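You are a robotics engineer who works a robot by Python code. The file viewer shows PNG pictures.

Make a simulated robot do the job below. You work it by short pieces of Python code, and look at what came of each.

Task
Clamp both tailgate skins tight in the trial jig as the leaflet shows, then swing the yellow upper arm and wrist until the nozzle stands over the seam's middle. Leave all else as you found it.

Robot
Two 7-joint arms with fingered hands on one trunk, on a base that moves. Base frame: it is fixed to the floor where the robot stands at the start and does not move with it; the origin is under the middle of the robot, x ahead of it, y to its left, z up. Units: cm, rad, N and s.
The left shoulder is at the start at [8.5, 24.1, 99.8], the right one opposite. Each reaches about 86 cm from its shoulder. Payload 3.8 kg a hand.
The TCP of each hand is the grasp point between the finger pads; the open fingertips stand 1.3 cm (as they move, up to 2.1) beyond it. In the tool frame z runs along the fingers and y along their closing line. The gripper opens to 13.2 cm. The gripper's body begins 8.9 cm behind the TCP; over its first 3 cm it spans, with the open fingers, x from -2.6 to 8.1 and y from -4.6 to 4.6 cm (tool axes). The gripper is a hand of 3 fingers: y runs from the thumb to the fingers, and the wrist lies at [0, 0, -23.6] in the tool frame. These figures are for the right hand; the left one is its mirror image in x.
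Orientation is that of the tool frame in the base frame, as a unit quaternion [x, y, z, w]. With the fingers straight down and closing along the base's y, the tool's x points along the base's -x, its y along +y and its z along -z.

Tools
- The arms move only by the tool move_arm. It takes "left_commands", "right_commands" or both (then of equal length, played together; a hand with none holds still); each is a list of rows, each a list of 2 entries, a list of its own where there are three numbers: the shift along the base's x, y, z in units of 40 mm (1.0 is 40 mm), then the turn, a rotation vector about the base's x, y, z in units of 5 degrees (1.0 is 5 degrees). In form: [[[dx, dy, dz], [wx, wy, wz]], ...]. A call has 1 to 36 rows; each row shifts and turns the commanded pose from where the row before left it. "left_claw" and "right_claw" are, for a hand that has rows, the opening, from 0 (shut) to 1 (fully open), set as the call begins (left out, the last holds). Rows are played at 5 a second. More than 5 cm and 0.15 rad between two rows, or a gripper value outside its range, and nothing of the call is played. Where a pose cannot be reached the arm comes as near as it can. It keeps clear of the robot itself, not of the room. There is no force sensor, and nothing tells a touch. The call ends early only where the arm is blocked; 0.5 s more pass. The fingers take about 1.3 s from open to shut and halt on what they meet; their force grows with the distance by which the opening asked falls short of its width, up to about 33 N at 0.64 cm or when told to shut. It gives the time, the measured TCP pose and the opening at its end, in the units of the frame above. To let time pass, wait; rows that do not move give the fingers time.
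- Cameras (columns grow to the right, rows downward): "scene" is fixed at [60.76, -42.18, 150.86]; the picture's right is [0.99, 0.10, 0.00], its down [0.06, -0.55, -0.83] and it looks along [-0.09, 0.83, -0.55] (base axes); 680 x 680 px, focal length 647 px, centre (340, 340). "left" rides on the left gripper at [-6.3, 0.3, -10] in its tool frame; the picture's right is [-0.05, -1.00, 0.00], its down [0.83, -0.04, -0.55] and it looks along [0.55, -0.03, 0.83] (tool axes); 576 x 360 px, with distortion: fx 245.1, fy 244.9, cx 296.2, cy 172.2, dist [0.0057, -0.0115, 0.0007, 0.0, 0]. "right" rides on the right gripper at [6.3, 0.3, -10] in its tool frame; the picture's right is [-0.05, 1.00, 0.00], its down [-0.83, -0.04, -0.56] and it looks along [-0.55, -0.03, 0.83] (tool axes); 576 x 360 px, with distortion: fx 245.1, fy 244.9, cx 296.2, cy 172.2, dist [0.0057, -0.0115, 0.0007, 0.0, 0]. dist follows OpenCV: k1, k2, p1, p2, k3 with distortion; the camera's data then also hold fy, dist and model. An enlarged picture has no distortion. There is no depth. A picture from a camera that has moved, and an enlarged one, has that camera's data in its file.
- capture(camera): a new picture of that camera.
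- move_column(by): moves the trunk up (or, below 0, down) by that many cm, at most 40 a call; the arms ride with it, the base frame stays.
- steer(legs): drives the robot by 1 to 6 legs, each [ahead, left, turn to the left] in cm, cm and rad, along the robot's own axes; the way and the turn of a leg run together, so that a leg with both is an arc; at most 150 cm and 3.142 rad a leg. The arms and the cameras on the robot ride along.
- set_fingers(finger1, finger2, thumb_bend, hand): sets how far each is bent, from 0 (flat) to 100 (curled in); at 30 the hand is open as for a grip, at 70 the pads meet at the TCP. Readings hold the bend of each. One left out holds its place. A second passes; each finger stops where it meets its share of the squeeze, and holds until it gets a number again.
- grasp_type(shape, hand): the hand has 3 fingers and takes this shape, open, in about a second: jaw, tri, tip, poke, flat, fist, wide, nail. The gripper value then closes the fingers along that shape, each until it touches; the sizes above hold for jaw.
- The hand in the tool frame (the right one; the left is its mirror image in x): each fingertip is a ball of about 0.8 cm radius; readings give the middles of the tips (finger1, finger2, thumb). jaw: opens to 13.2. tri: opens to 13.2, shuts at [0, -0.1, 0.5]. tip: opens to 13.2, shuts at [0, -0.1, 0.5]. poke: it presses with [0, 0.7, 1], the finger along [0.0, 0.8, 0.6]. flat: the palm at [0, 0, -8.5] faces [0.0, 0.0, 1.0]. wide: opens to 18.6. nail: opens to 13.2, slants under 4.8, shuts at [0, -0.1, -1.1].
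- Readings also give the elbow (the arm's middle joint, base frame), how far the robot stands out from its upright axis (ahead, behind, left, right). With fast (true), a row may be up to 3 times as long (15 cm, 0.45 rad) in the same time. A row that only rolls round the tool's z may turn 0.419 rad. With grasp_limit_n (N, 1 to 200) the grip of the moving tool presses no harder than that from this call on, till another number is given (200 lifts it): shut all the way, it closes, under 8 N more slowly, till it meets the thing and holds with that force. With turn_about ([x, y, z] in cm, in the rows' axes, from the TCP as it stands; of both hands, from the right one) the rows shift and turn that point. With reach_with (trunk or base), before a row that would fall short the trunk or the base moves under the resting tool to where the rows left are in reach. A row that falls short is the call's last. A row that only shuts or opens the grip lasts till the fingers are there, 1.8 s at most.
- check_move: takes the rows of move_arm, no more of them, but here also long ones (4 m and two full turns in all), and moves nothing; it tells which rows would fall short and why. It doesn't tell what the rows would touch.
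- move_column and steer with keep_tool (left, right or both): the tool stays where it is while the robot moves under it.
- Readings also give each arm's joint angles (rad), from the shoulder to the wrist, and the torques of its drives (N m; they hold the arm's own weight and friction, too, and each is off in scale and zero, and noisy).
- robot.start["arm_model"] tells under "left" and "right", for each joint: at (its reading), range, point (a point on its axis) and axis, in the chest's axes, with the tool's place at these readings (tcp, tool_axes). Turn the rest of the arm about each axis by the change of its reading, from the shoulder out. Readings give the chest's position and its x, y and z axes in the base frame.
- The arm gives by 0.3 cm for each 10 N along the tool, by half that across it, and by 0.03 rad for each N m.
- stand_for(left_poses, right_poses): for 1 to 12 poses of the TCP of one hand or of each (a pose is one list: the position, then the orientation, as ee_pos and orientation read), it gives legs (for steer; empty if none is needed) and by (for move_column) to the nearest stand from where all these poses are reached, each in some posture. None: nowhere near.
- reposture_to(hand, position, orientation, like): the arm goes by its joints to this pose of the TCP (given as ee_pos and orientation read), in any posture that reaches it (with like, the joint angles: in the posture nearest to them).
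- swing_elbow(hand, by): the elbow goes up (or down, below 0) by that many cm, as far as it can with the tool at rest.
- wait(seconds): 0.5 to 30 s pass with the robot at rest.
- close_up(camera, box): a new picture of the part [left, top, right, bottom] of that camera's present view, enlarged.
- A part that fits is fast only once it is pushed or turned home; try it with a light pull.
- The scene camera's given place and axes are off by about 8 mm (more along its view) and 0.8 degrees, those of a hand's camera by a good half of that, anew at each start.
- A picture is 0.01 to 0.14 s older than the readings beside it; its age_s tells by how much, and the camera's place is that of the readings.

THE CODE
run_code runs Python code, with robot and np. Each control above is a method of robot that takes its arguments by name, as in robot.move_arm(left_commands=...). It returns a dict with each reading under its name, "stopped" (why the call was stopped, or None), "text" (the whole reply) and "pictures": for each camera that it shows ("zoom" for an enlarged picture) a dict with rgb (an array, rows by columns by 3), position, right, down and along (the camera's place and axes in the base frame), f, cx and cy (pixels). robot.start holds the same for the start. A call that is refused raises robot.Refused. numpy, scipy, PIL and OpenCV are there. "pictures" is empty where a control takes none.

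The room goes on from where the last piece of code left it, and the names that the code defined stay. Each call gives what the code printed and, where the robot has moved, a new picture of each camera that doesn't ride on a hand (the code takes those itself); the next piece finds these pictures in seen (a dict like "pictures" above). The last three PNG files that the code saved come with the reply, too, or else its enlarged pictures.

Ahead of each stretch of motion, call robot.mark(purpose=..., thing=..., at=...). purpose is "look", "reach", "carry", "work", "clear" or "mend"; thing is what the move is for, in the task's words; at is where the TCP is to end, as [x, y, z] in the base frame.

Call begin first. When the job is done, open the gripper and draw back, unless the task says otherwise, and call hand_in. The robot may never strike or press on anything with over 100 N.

Request:
begin()

```text
The code runs in /workdir/runs/start0.
t: 0.0
left_ee_pos: [36.07, 35.66, 117.15]
left_orientation: [0.0, 1.0, 0.0, 0.0]
left_opening: 13.19
left_shape: jaw
left_bend: [30.0, 30.0, 30.0]
left_fingertips: [[-1.28, 7.43, 0.5], [1.2, 7.39, 0.51], [0.01, -7.42, 0.38]]
left_joint angles: [0.738, 2.527, 0.286, 1.431, -0.634, 2.011, -1.216]
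left_joint torques: [5.19, 7.59, 3.43, -4.5, -0.01, 0.22, 0.08]
left_elbow: [10.95, 42.88, 126.03]
right_ee_pos: [37.2, 0.02, 106.69]
right_orientation: [0.001, 1.0, 0.0, 0.0]
right_opening: 13.18
right_shape: jaw
right_bend: [30.0, 30.0, 30.0]
right_fingertips: [[1.15, 7.4, 0.53], [-1.18, 7.41, 0.47], [0.02, -7.53, 0.34]]
right_joint angles: [2.48, 0.723, -0.916, 1.698, 2.091, -2.011, 0.164]
right_joint torques: [11.2, 2.0, 5.98, -2.76, -0.07, 0.06, -0.03]
right_elbow: [38.94, -26.17, 116.3]
trunk travel left (down, up): [-31.1, 17.1]
robot x, y, heading: [-0.21, -0.46, 0.004]
stands out: [45.9, 28.7, 50.7, 32.9]
chest position: [5.3, -0.02, 101.22]
chest axes: [[0.8492, 0.0, -0.5281], [0.0, 1.0, 0.0], [0.5281, 0.0, 0.8492]]
at 0 s; pictures: scene
```

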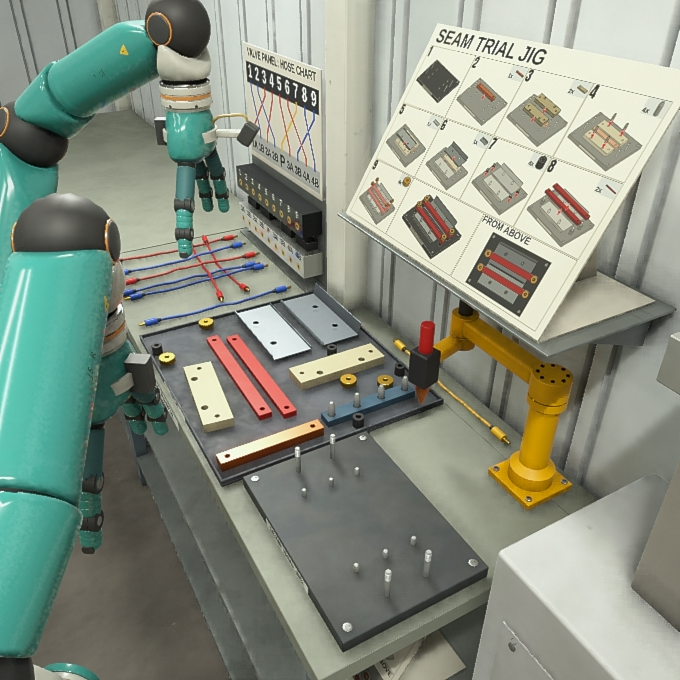

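```python
from PIL import Image
import numpy as np
def save(p,name):
    Image.fromarray(p['rgb']).save(name)
r=robot.close_up(camera='scene',box=[340,10,680,350]); save(r['pictures']['zoom'],'leaf.png')
print(r['text'])
print({k:v for k,v in r['pictures']['zoom'].items() if k!='rgb'}, r['pictures']['zoom']['rgb'].shape)
r=robot.close_up(camera='scene',box=[130,250,470,500]); save(r['pictures']['zoom'],'tray.png')
r=robot.close_up(camera='scene',box=[230,400,510,680]); save(r['pictures']['zoom'],'jig.png')
print(robot.start.keys())
print(robot.start['arm_model'])
```

```text
2.00 times; it has an f, cx and cy of its own
{'position': array([ 60.76, -42.18, 150.86]), 'right': array([0.9946, 0.1041, 0.    ]), 'down': array([ 0.0573, -0.5474, -0.8349]), 'along': array([-0.0869,  0.8304, -0.5504]), 'f': 1293.2, 'cx': 0.0, 'cy': 660.0, 'age_s': 0.1} (680, 680, 3)
dict_keys(['stopped', 'text', 't', 'left_ee_pos', 'left_orientation', 'left_opening', 'left_shape', 'left_bend', 'left_fingertips', 'left_joint angles', 'left_joint torques', 'left_elbow', 'right_ee_pos', 'right_orientation', 'right_opening', 'right_shape', 'right_bend', 'right_fingertips', 'right_joint angles', 'right_joint torques', 'right_elbow', 'trunk travel left (down, up)', 'robot x, y, heading', 'stands out', 'chest position', 'chest axes', 'pictures', 'arm_model'])
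{'left': {'at': [0.73827, 2.52654, 0.28693, 1.43134, -0.63338, 2.00992, -1.2158], 'range': [[-1.15192, 2.96706], [-0.40143, 2.56563], [-2.56563, 2.56563], [0.03491, 2.51327], [-2.86234, 2.86234], [-2.00713, 2.00713], [-3.00197, 3.00197]], 'point': [[2.0, 17.39, 0.0], [3.37, 24.13, 0.51], [-0.6, 30.17, 6.94], [-8.21, 43.05, 24.09], [-4.92, 42.05, 33.45], [5.12, 35.7, 49.84], [8.03, 35.7, 45.17]], 'axis': [[0.0, -0.9553, -0.2955], [0.7396, -0.1989, 0.643], [0.4104, -0.6239, -0.6651], [0.721, 0.6685, -0.1823], [-0.4959, 0.314, -0.8096], [0.2946, 0.9379, 0.1834], [-0.5286, 0.0001, 0.8489]], 'slides': [False, False, False, False, False, False, False], 'tcp': [17.61, 35.7, 29.77], 'tool_axes': [[-0.8489, -0.0007, -0.5286], [-0.0006, 1.0, -0.0004], [0.5286, -0.0001, -0.8489]]}, 'right': {'at': [2.48081, 0.72309, -0.9156, 1.69821, 2.09021, -2.0101, 0.16424], 'range': [[-1.15192, 2.96706], [-0.40143, 2.56563], [-2.56563, 2.56563], [0.03491, 2.51327], [-2.86234, 2.86234], [-2.00713, 2.00713], [-3.00197, 3.00197]], 'point': [[2.0, -17.39, 0.0], [3.25, -23.21, 3.49], [8.67, -24.95, 11.31], [20.46, -26.4, 30.72], [18.67, -18.1, 35.94], [11.58, -0.03, 41.67], [14.49, -0.03, 37.0]], 'axis': [[0.0, -0.9553, 0.2955], [0.7895, -0.1814, -0.5863], [0.5596, -0.1795, 0.8091], [-0.7796, -0.4453, 0.4404], [-0.35, 0.8929, 0.2832], [0.8378, 0.1632, 0.5209], [0.528, 0.0001, -0.8492]], 'slides': [False, False, False, False, False, False, False], 'tcp': [24.06, -0.03, 21.6], 'tool_axes': [[-0.8492, 0.0002, -0.528], [0.0001, 1.0, 0.0002], [0.528, 0.0001, -0.8492]]}}
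at 0 s; pictures: leaf.png, tray.png, jig.png
```

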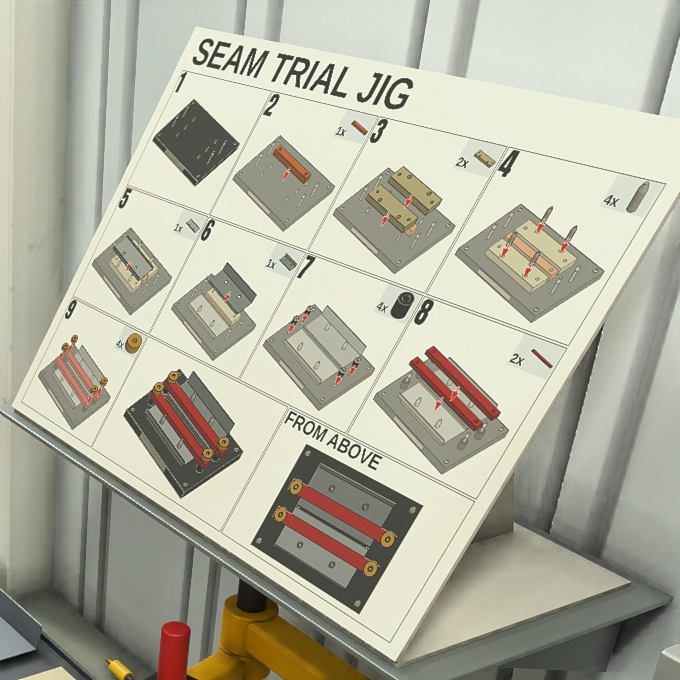

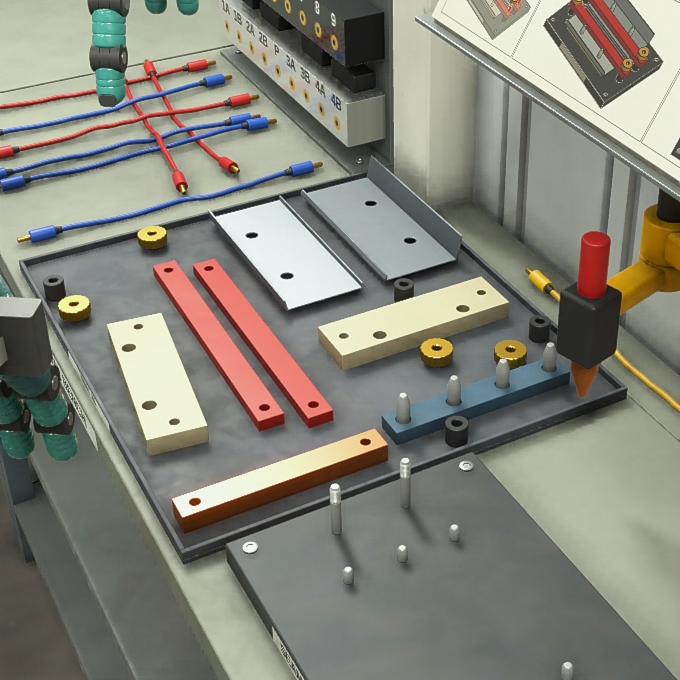

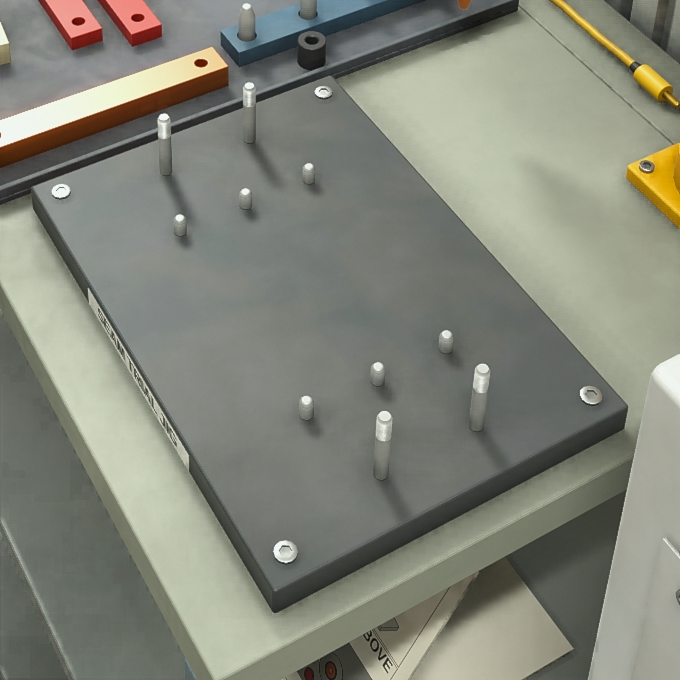

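```python
def zoom(box,name=None,cam='scene'):
    r=robot.close_up(camera=cam,box=[int(b) for b in box]); p=r['pictures']['zoom']
    if name: save(p,name)
    return p
zoom([400,45,520,165],'a.png')
zoom([495,60,615,180],'b.png')
zoom([555,75,675,195],'c.png')
```

```text
at 0 s; pictures: a.png, b.png, c.png
```

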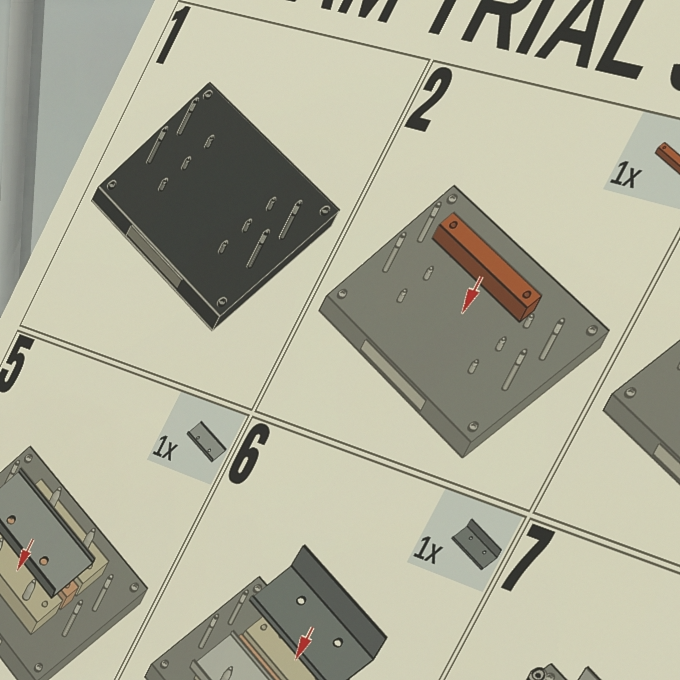

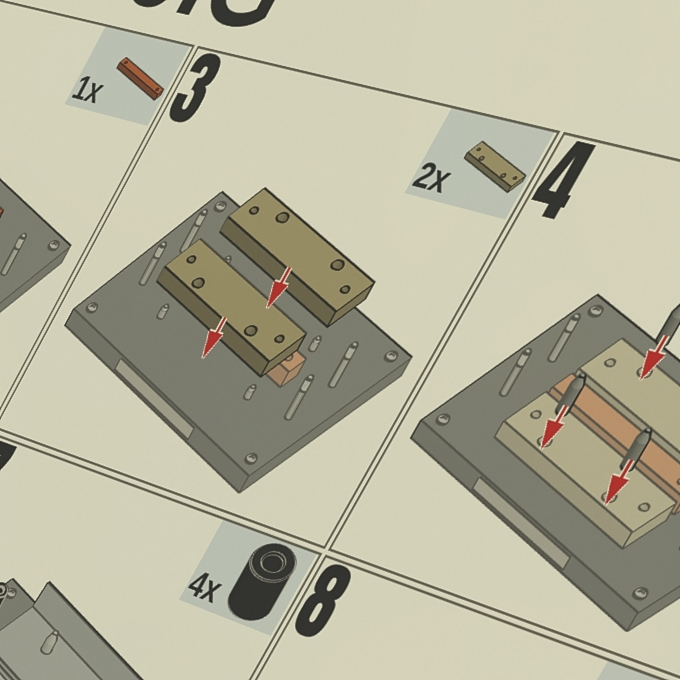

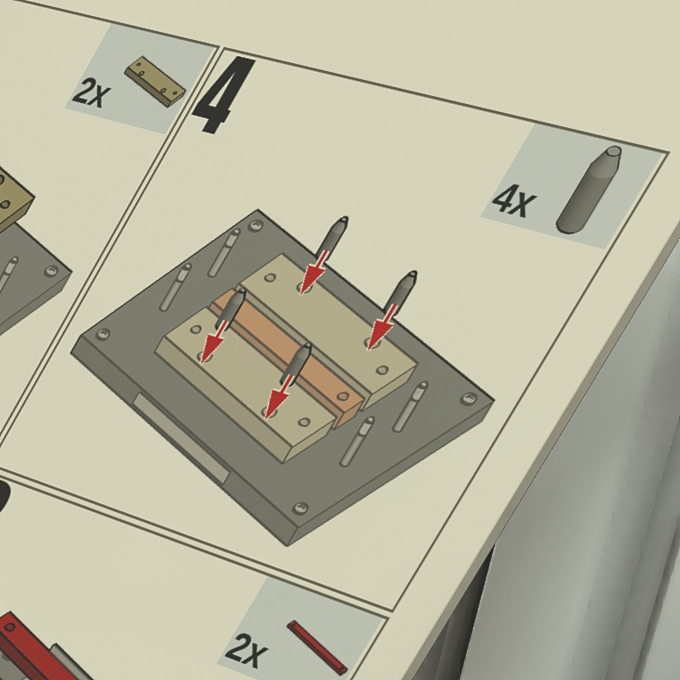

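```python
zoom([375,100,490,215],'a.png')
zoom([460,130,575,245],'b.png')
zoom([515,145,630,260],'c.png')
```

```text
at 0 s; pictures: a.png, b.png, c.png
```

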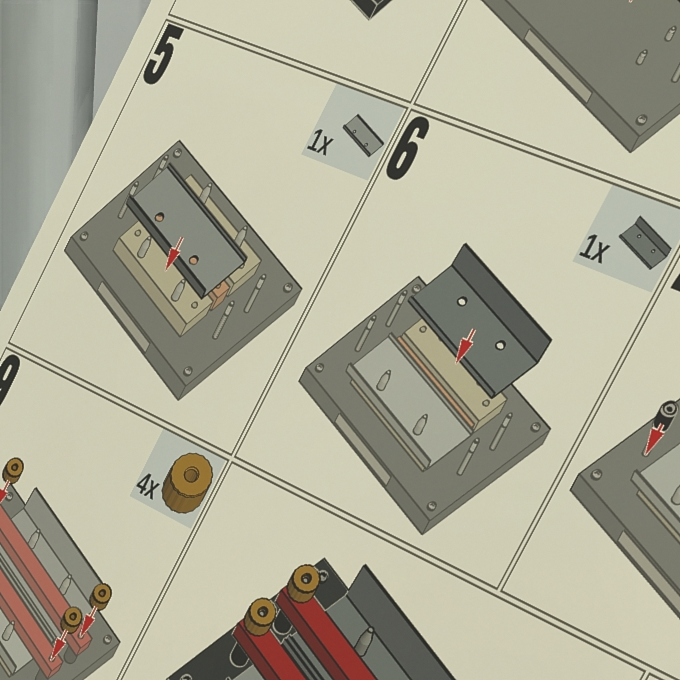

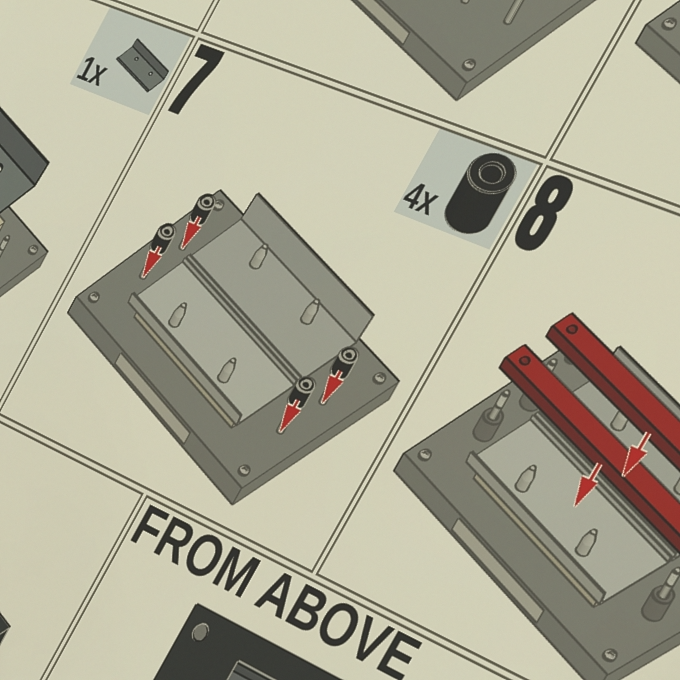

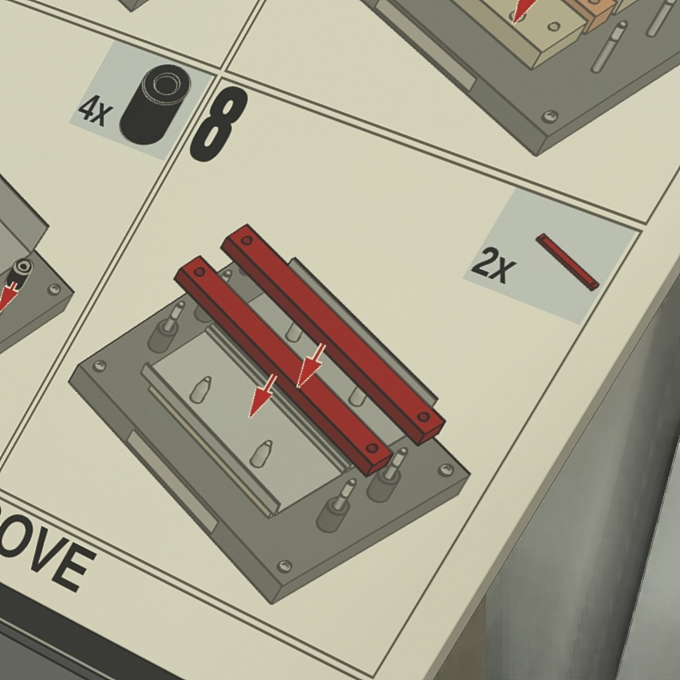

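```python
zoom([345,150,460,265],'a.png')
zoom([385,170,500,285],'b.png')
zoom([450,210,565,325],'c.png')
```

```text
at 0 s; pictures: a.png, b.png, c.png
```

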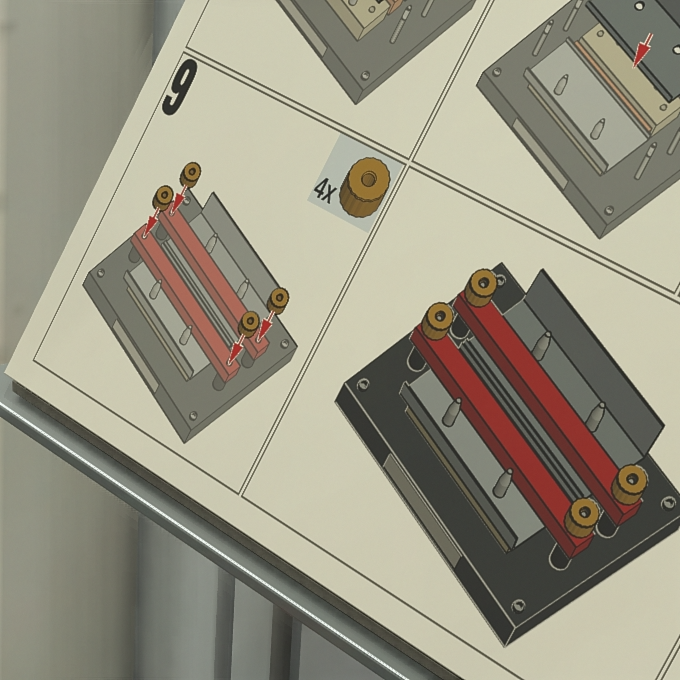

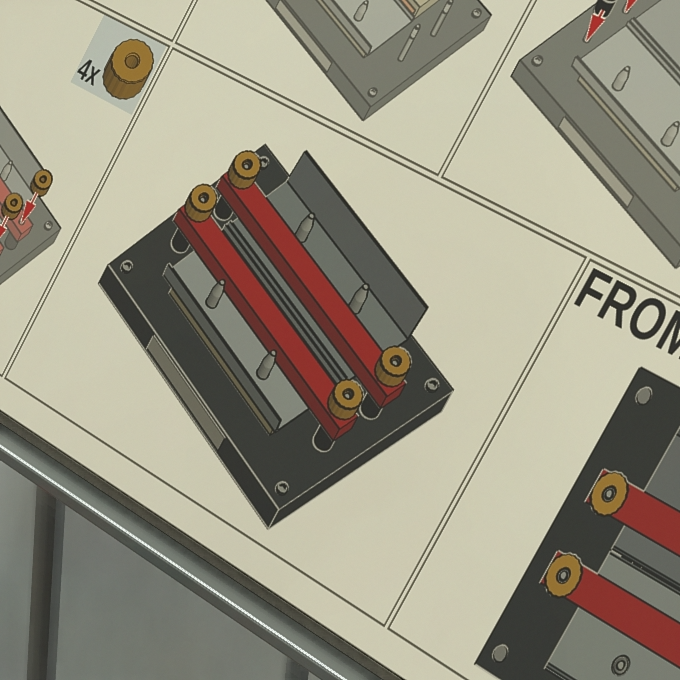

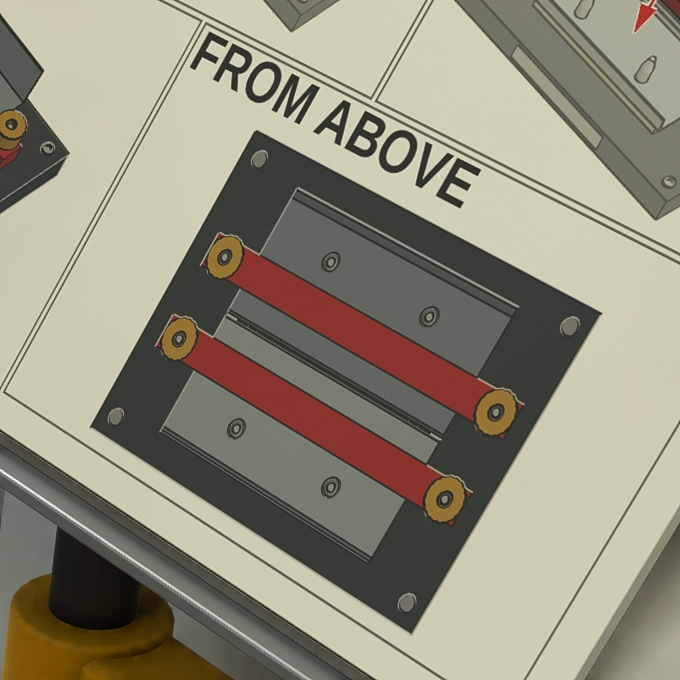

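```python
rl=robot.capture(camera='left'); rr=robot.capture(camera='right')
L0=rl['pictures']['left']; R0=rr['pictures']['right']
save(L0,'a.png'); save(R0,'b.png')
for p in (L0,R0): print({k:v for k,v in p.items() if k!='rgb'})
S0=robot.start['pictures']['scene']
print({k:v for k,v in S0.items() if k!='rgb'})
print(rr['text'])
```

```text
{'position': array([ 42.37,  35.95, 127.18]), 'right': array([ 5.130e-02, -9.987e-01, -6.000e-04]), 'down': array([-0.8314, -0.043 ,  0.554 ]), 'along': array([-0.5533, -0.0279, -0.8324]), 'f': 245.1, 'cx': 296.2, 'cy': 172.2, 'fy': 244.9, 'dist': array([ 0.0057, -0.0115,  0.0007,  0.    ,  0.    ]), 'model': 'radial', 'age_s': 0.041}
{'position': array([ 30.88,   0.31, 116.89]), 'right': array([0.0518, 0.9986, 0.0013]), 'down': array([ 0.8314, -0.0438,  0.5539]), 'along': array([ 0.5533, -0.0276, -0.8326]), 'f': 245.1, 'cx': 296.2, 'cy': 172.2, 'fy': 244.9, 'dist': array([ 0.0057, -0.0115,  0.0007,  0.    ,  0.    ]), 'model': 'radial', 'age_s': 0.033}
{'position': array([ 60.76, -42.18, 150.86]), 'right': array([0.9946, 0.1041, 0.    ]), 'down': array([ 0.0573, -0.5474, -0.8349]), 'along': array([-0.0869,  0.8304, -0.5504]), 'f': 646.6, 'cx': 340.0, 'cy': 340.0, 'age_s': 0.1}
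taken
at 0 s; pictures: a.png, b.png
```

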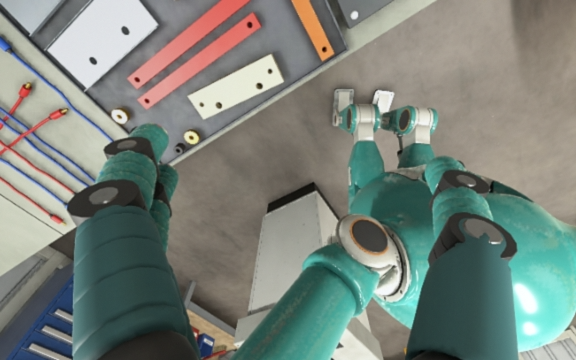

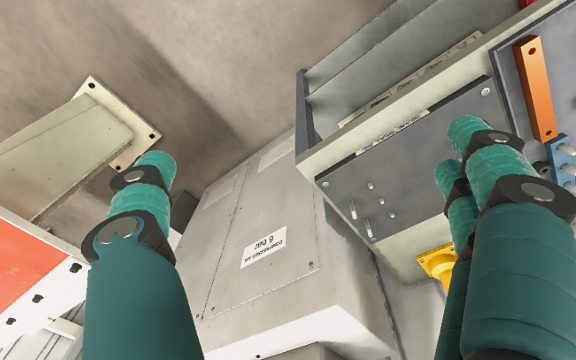

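```python
import cv2
def ray(p,u,v):
    fx=p['f']; fy=p.get('fy',fx)
    x=(u-p['cx'])/fx; y=(v-p['cy'])/fy
    if 'dist' in p and p['dist'] is not None:
        q=cv2.undistortPoints(np.array([[[x,y]]],float),np.eye(3),np.array(p['dist'],float))[0,0]; x,y=q
    d=np.array(p['along'])+x*np.array(p['right'])+y*np.array(p['down'])
    return np.array(p['position'],float), d/np.linalg.norm(d)
def onz(p,u,v,z):
    o,d=ray(p,u,v); return o+d*(z-o[2])/d[2]
def tri(*obs):
    A=np.zeros((3,3));b=np.zeros(3);rs=[]
    for p,u,v in obs:
        o,d=ray(p,u,v); M=np.eye(3)-np.outer(d,d); A+=M;b+=M@o; rs.append((o,d))
    X=np.linalg.solve(A,b)
    return X,[round(float(np.linalg.norm(np.cross(X-o,d))),2) for o,d in rs]
def proj(p,X):
    X=np.array(X,float)-np.array(p['position'])
    z=X@np.array(p['along']); x=X@np.array(p['right'])/z; y=X@np.array(p['down'])/z
    if 'dist' in p and p['dist'] is not None:
        k1,k2,p1,p2,k3=p['dist']; r2=x*x+y*y; s=1+k1*r2+k2*r2*r2+k3*r2**3
        x,y=x*s+2*p1*x*y+p2*(r2+2*x*x), y*s+p1*(r2+2*y*y)+2*p2*x*y
    return np.array([p['cx']+p['f']*x, p['cy']+p.get('fy',p['f'])*y])
np.set_printoptions(precision=2,suppress=True,linewidth=150)
zl=zoom([90,0,370,175],'a.png','left'); zr=zoom([290,20,576,290],'b.png','right')
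print(zl['rgb'].shape, zr['rgb'].shape)
print({k:v for k,v in zl.items() if k!='rgb'})
zs=zoom([130,270,450,520],'c.png')
```

```text
(358, 576, 3) (358, 576, 3)
{'position': array([ 42.37,  35.95, 127.18]), 'right': array([ 0.05, -1.  , -0.  ]), 'down': array([-0.83, -0.04,  0.55]), 'along': array([-0.55, -0.03, -0.83]), 'f': 495.3, 'cx': 423.9, 'cy': 352.5, 'age_s': 0.041}
at 0 s; pictures: a.png, b.png, c.png
```

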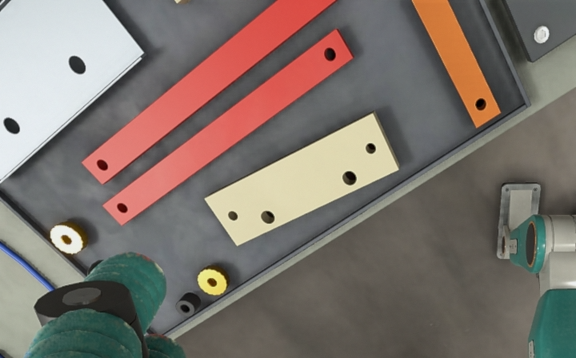

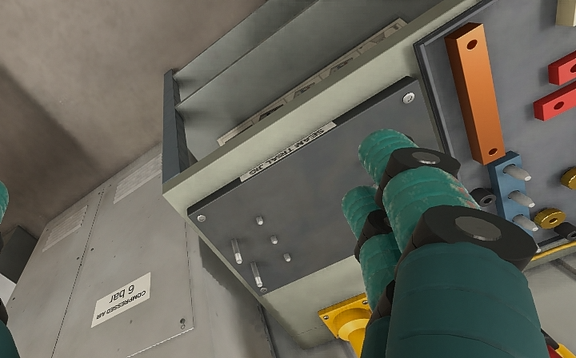

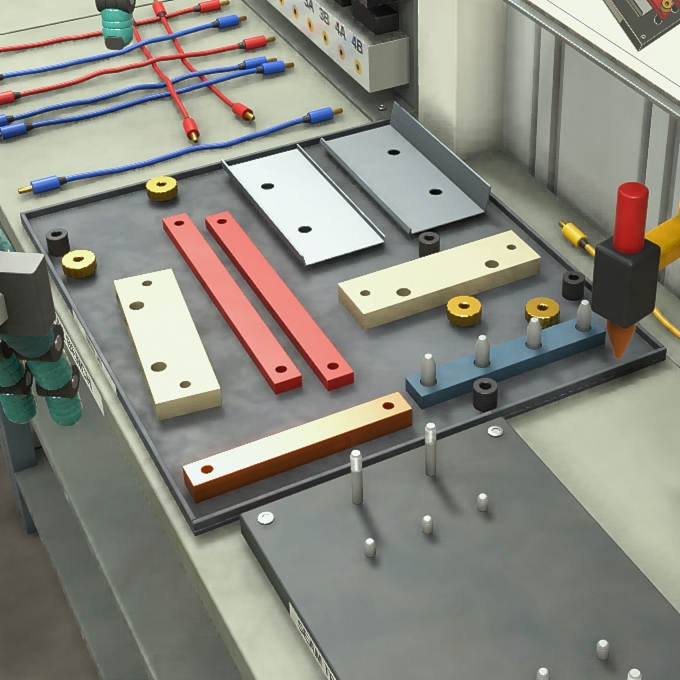

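```python
print('copper near hole',tri((zs,207,469),(zl,481,104),(zr,472,45)))
print('copper far hole',tri((zs,388,405),(zr,493,151)))
print('jig screw NL',tri((zs,265,518),(zl,541,34),(zr,408,98)))
print('rest small',tri((zs,185,384),(zl,371,148)))
print('rest small2',tri((zs,147,283),(zl,233,215)))
print('rest big',tri((zs,159,367),(zl,349,178)))
print('rest big2',tri((zs,137,305),(zl,267,217)))
print('red1',tri((zs,281,369),(zl,330,54),(zr,572,70)))
print('red1 b',tri((zs,180,223),(zl,122,207)))
print('red2 b',tri((zs,221,221),(zl,102,164)))
print('skin hole',tri((zs,305,229),(zl,77,64)))
print('skin hole',tri((zs,267,186),(zl,12,125)))
print('nut',tri((zs,79,258),(zl,212,282)))
print('nut',tri((zs,161,183),(zl,67,238)))
print('jig screw NR',tri((S0,347,627),(zr,202,218)))
print('pin',tri((S0,356,564),(zr,260,217)))
```

```text
copper near hole (array([36.49, 30.64, 80.84]), [1.33, 0.5, 0.96])
copper far hole (array([48.11, 37.04, 82.47]), [0.83, 0.83])
jig screw NL (array([41.67, 26.44, 80.56]), [1.27, 0.5, 0.88])
rest small (array([31.87, 40.16, 79.36]), [0.78, 0.78])
rest small2 (array([24.67, 54.03, 78.71]), [0.84, 0.84])
rest big (array([29.05, 42.32, 79.07]), [0.75, 0.75])
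rest big2 (array([24.71, 50.67, 78.77]), [0.79, 0.79])
red1 (array([39.47, 43.03, 80.46]), [1.39, 0.6, 0.88])
red1 b (array([24.53, 65.43, 77.68]), [0.88, 0.88])
red2 b (array([28.63, 65.85, 78.03]), [1.0, 1.0])
skin hole (array([37.  , 65.02, 78.46]), [0.99, 0.99])
skin hole (array([31.65, 72.93, 77.97]), [1.05, 1.05])
nut (array([16.93, 57.84, 78.13]), [0.75, 0.75])
nut (array([20.89, 72.04, 77.85]), [0.97, 0.97])
jig screw NR (array([57.29,  3.77, 80.37]), [0.87, 0.87])
pin (array([57.42, 12.03, 80.92]), [0.54, 0.54])
at 0 s; pictures: none, as the robot has not moved
```

```python
def mosaic(box,cam='scene',s=6):
    l,t,r_,b=box
    base=robot.capture(camera=cam)['pictures'][cam]
    W=int((r_-l)*s);H=int((b-t)*s)
    out=np.zeros((H,W,3),np.uint8)
    F=base['f']*s; CX=(base['cx']-l)*s; CY=(base['cy']-t)*s
    ww,hh=(113,113) if cam=='scene' else (96,60)
    IW,IH=(680,680) if cam=='scene' else (576,360)
    for y in range(t,b,hh-6):
        for x in range(l,r_,ww-6):
            x0=min(x,IW-ww);y0=min(y,IH-hh)
            p=robot.close_up(camera=cam,box=[x0,y0,x0+ww,y0+hh])['pictures']['zoom']
            k=F/p['f']
            M=np.array([[k,0,CX-k*p['cx']],[0,k,CY-k*p['cy']]])
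            w=cv2.warpAffine(p['rgb'],M,(W,H),flags=cv2.INTER_LINEAR)
            m=cv2.warpAffine(np.ones(p['rgb'].shape[:2],np.uint8)*255,M,(W,H))>254
            out[m]=w[m]
    return dict(rgb=out,position=base['position'],right=base['right'],down=base['down'],along=base['along'],f=F,cx=CX,cy=CY)
import time
t0=time.time()
M0=mosaic([130,280,600,660]); print(time.time()-t0, M0['rgb'].shape, M0['f'],M0['cx'],M0['cy'])
Image.fromarray(M0['rgb']).save('M0.png')
def crop(p,box,name,s=1,grid=0,pts=None):
    l,t,r_,b=[int(v) for v in box]
    im=Image.fromarray(p['rgb']).crop((l,t,r_,b)).resize((int((r_-l)*s),int((b-t)*s)),Image.BICUBIC)
    from PIL import ImageDraw
    d=ImageDraw.Draw(im)
    if grid:
        for x in range((l//grid+1)*grid,r_,grid):
            d.line([((x-l+.5)*s,0),((x-l+.5)*s,8)],fill=(255,255,0)); d.text(((x-l)*s+2,8),str(x),fill=(255,255,0))
        for y in range((t//grid+1)*grid,b,grid):
            d.line([(0,(y-t+.5)*s),(8,(y-t+.5)*s)],fill=(255,255,0)); d.text((10,(y-t)*s-4),str(y),fill=(255,255,0))
    if pts is not None:
        for q in pts:
            x=(q[0]-l+.5)*s;y=(q[1]-t+.5)*s
            d.line([(x-4,y),(x+4,y)],fill=(255,0,255));d.line([(x,y-4),(x,y+4)],fill=(255,0,255))
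    im.save(name)
crop(M0,[0,0,1000,1000],'a.png'); crop(M0,[900,0,1900,1000],'b.png'); crop(M0,[450,750,1450,1450],'c.png')
```

```text
13.307116985321045 (2280, 2820, 3) 3879.6000000000004 1260.0 360.0
at 0 s; pictures: a.png, b.png, c.png
```

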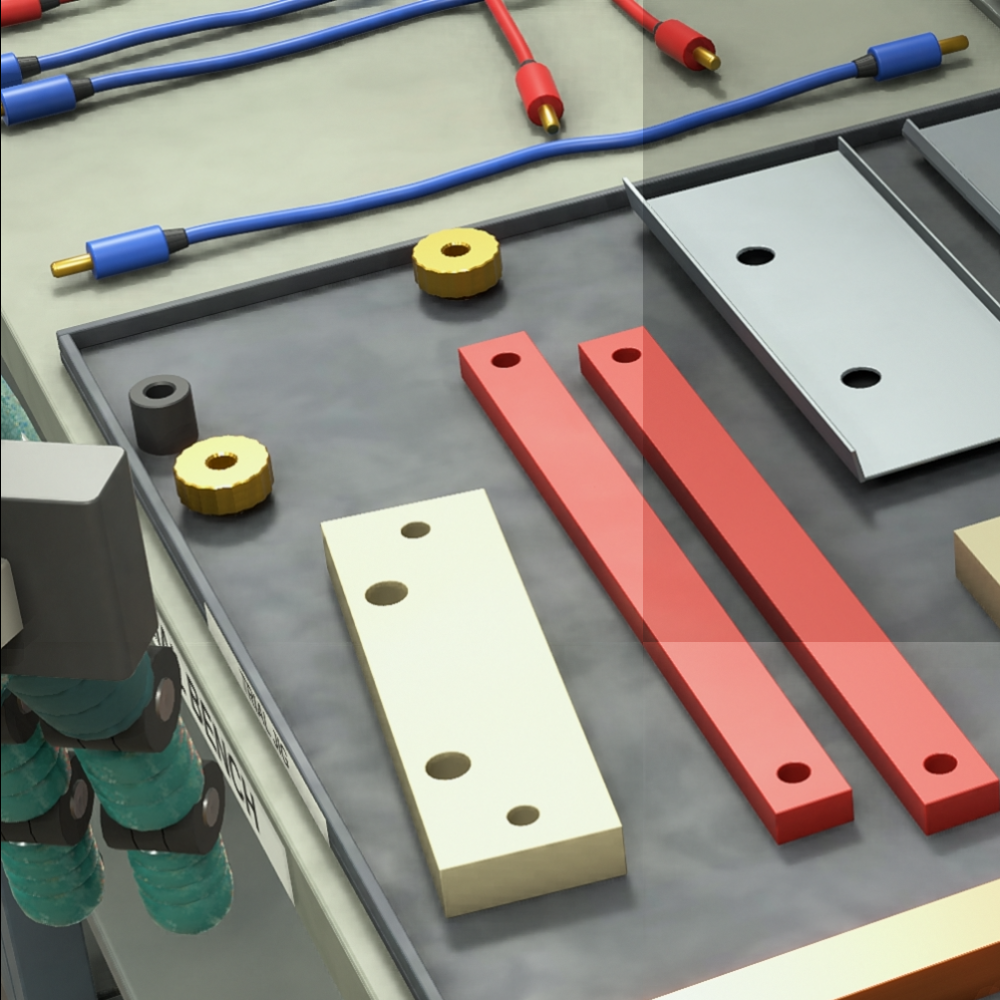

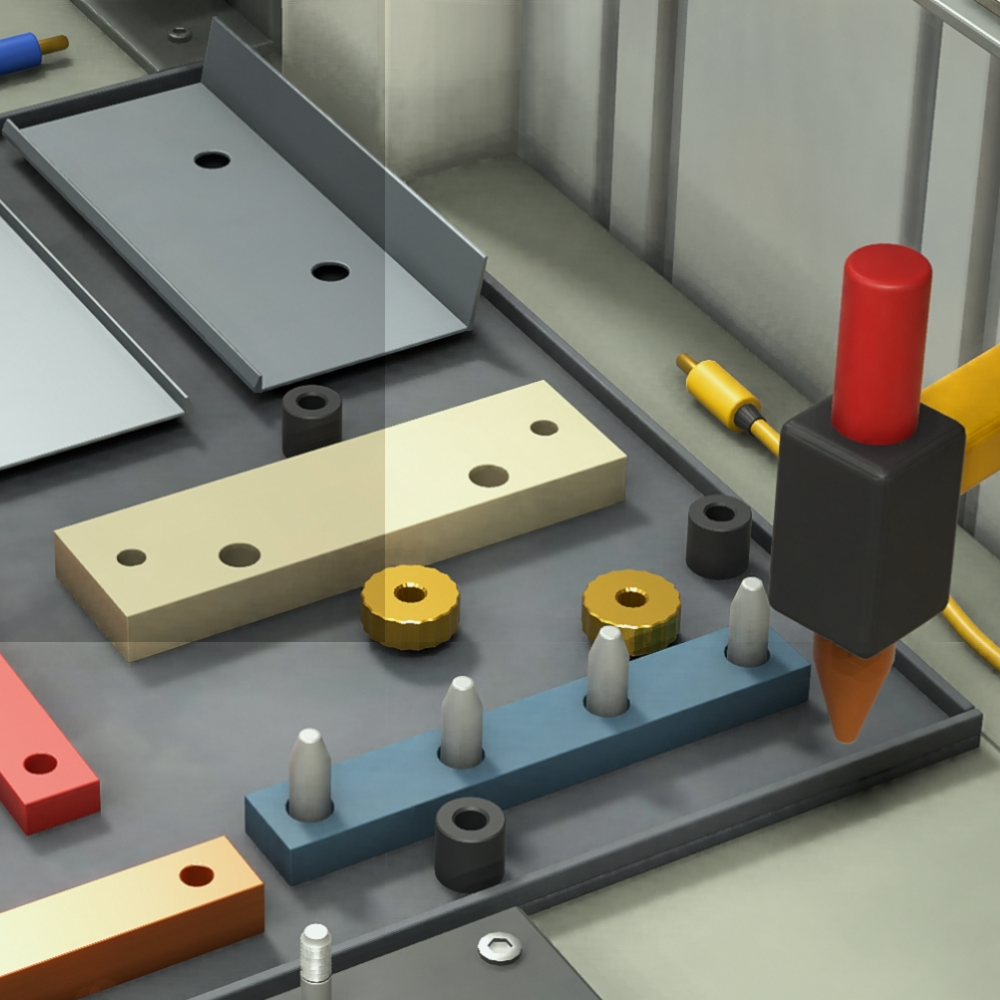

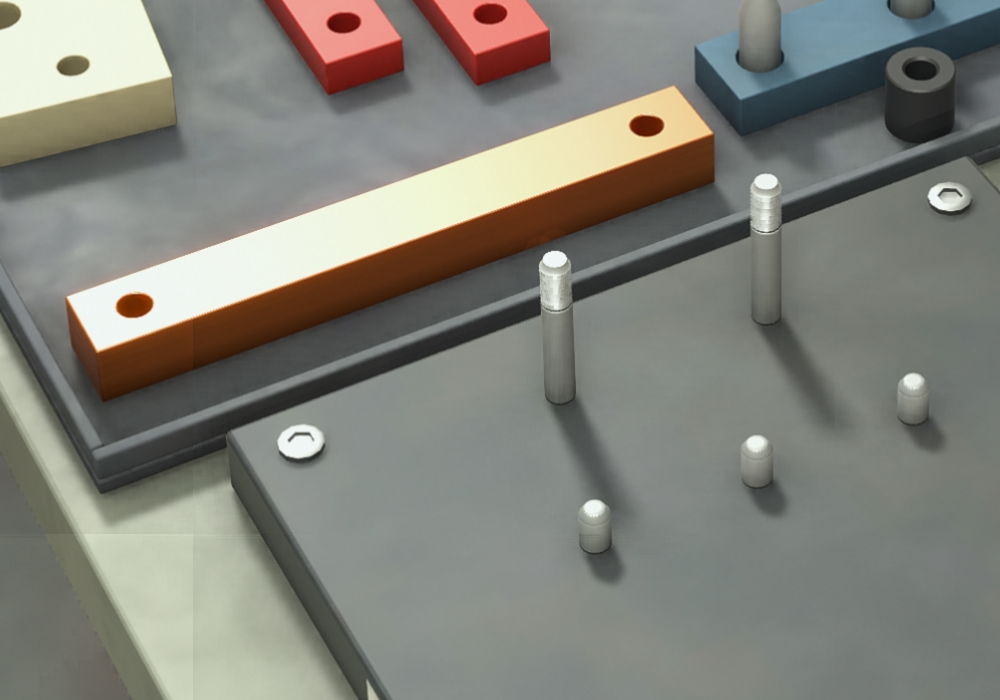

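```python
crop(M0,[1100,1350,2200,2280],'a.png'); crop(M0,[1600,0,2820,1450],'b.png',s=0.7)
Z=zoom([380,270,600,520],'c.png')
```

```text
at 0 s; pictures: a.png, b.png, c.png
```

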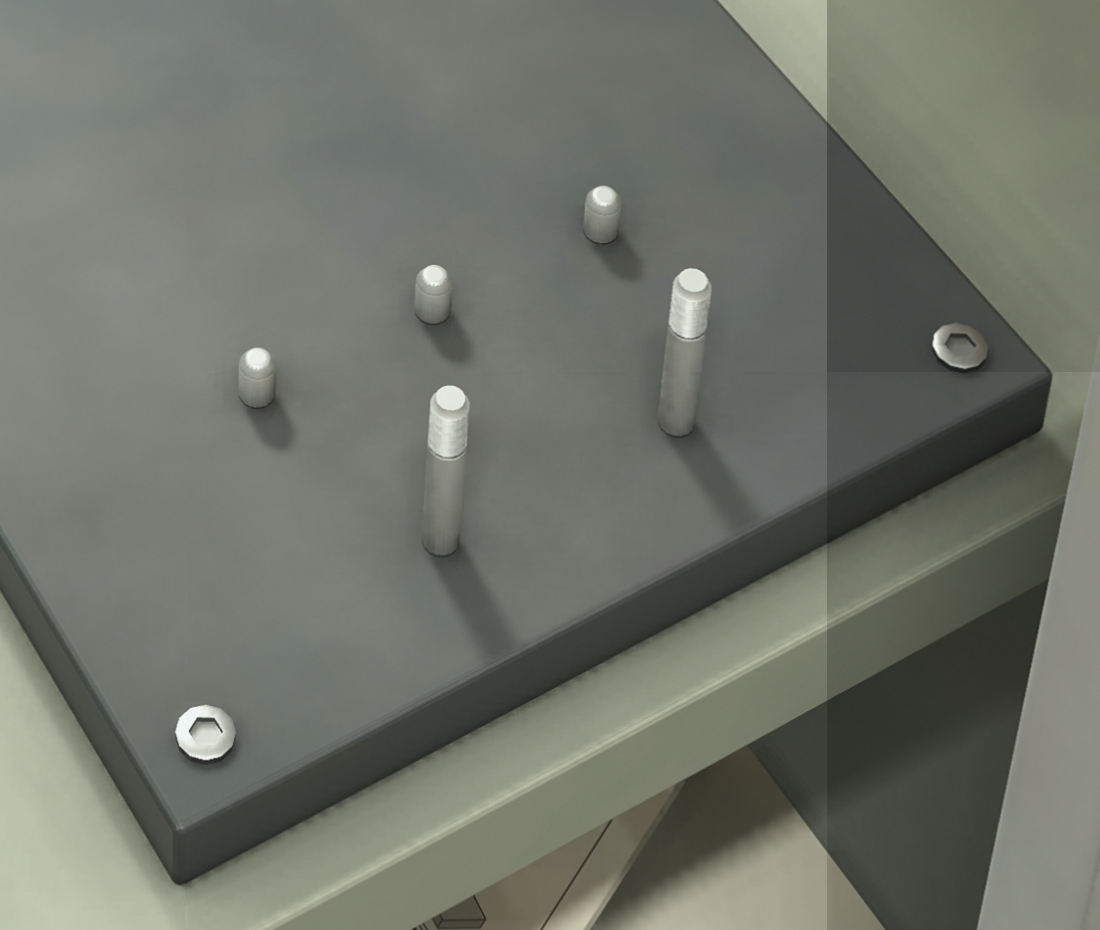

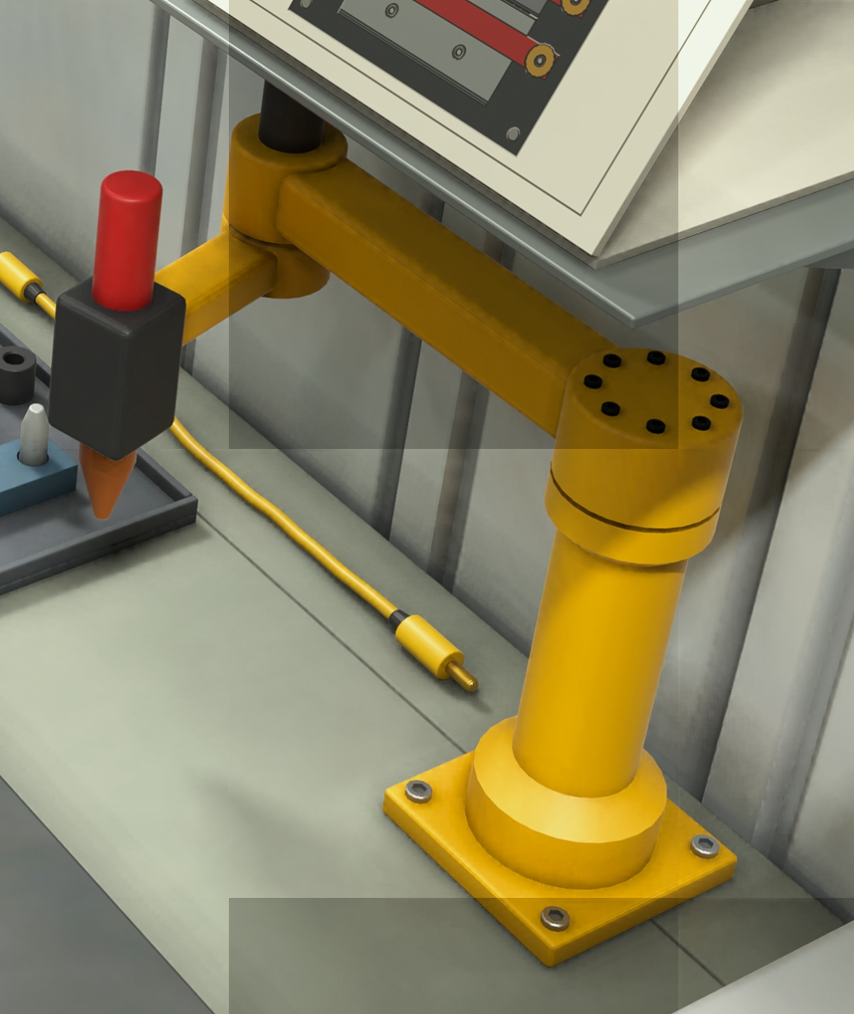

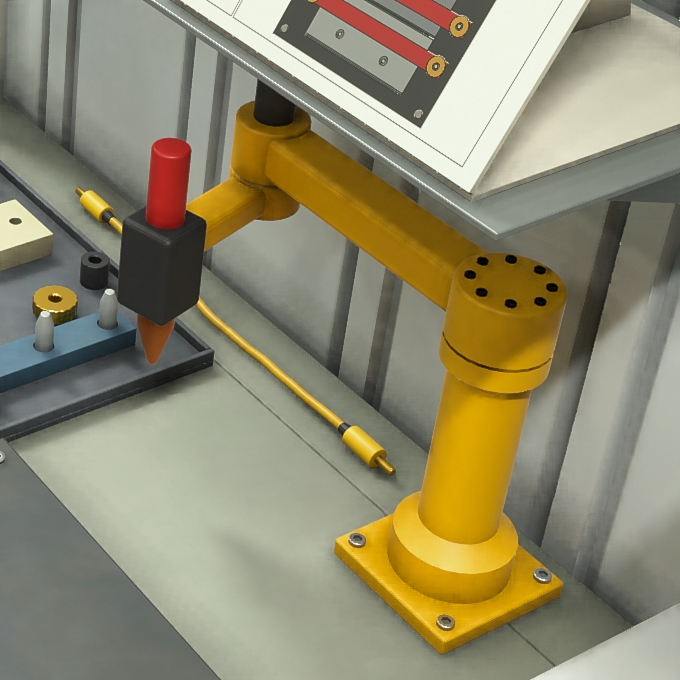

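```python
ML0=mosaic([20,0,380,170],'left',s=4); MR0=mosaic([300,20,576,290],'right',s=4)
save(ML0,'a.png'); save(MR0,'b.png')
print(ML0['rgb'].shape,MR0['rgb'].shape)
```

```text
(680, 1440, 3) (1080, 1104, 3)
at 0 s; pictures: a.png, b.png
```

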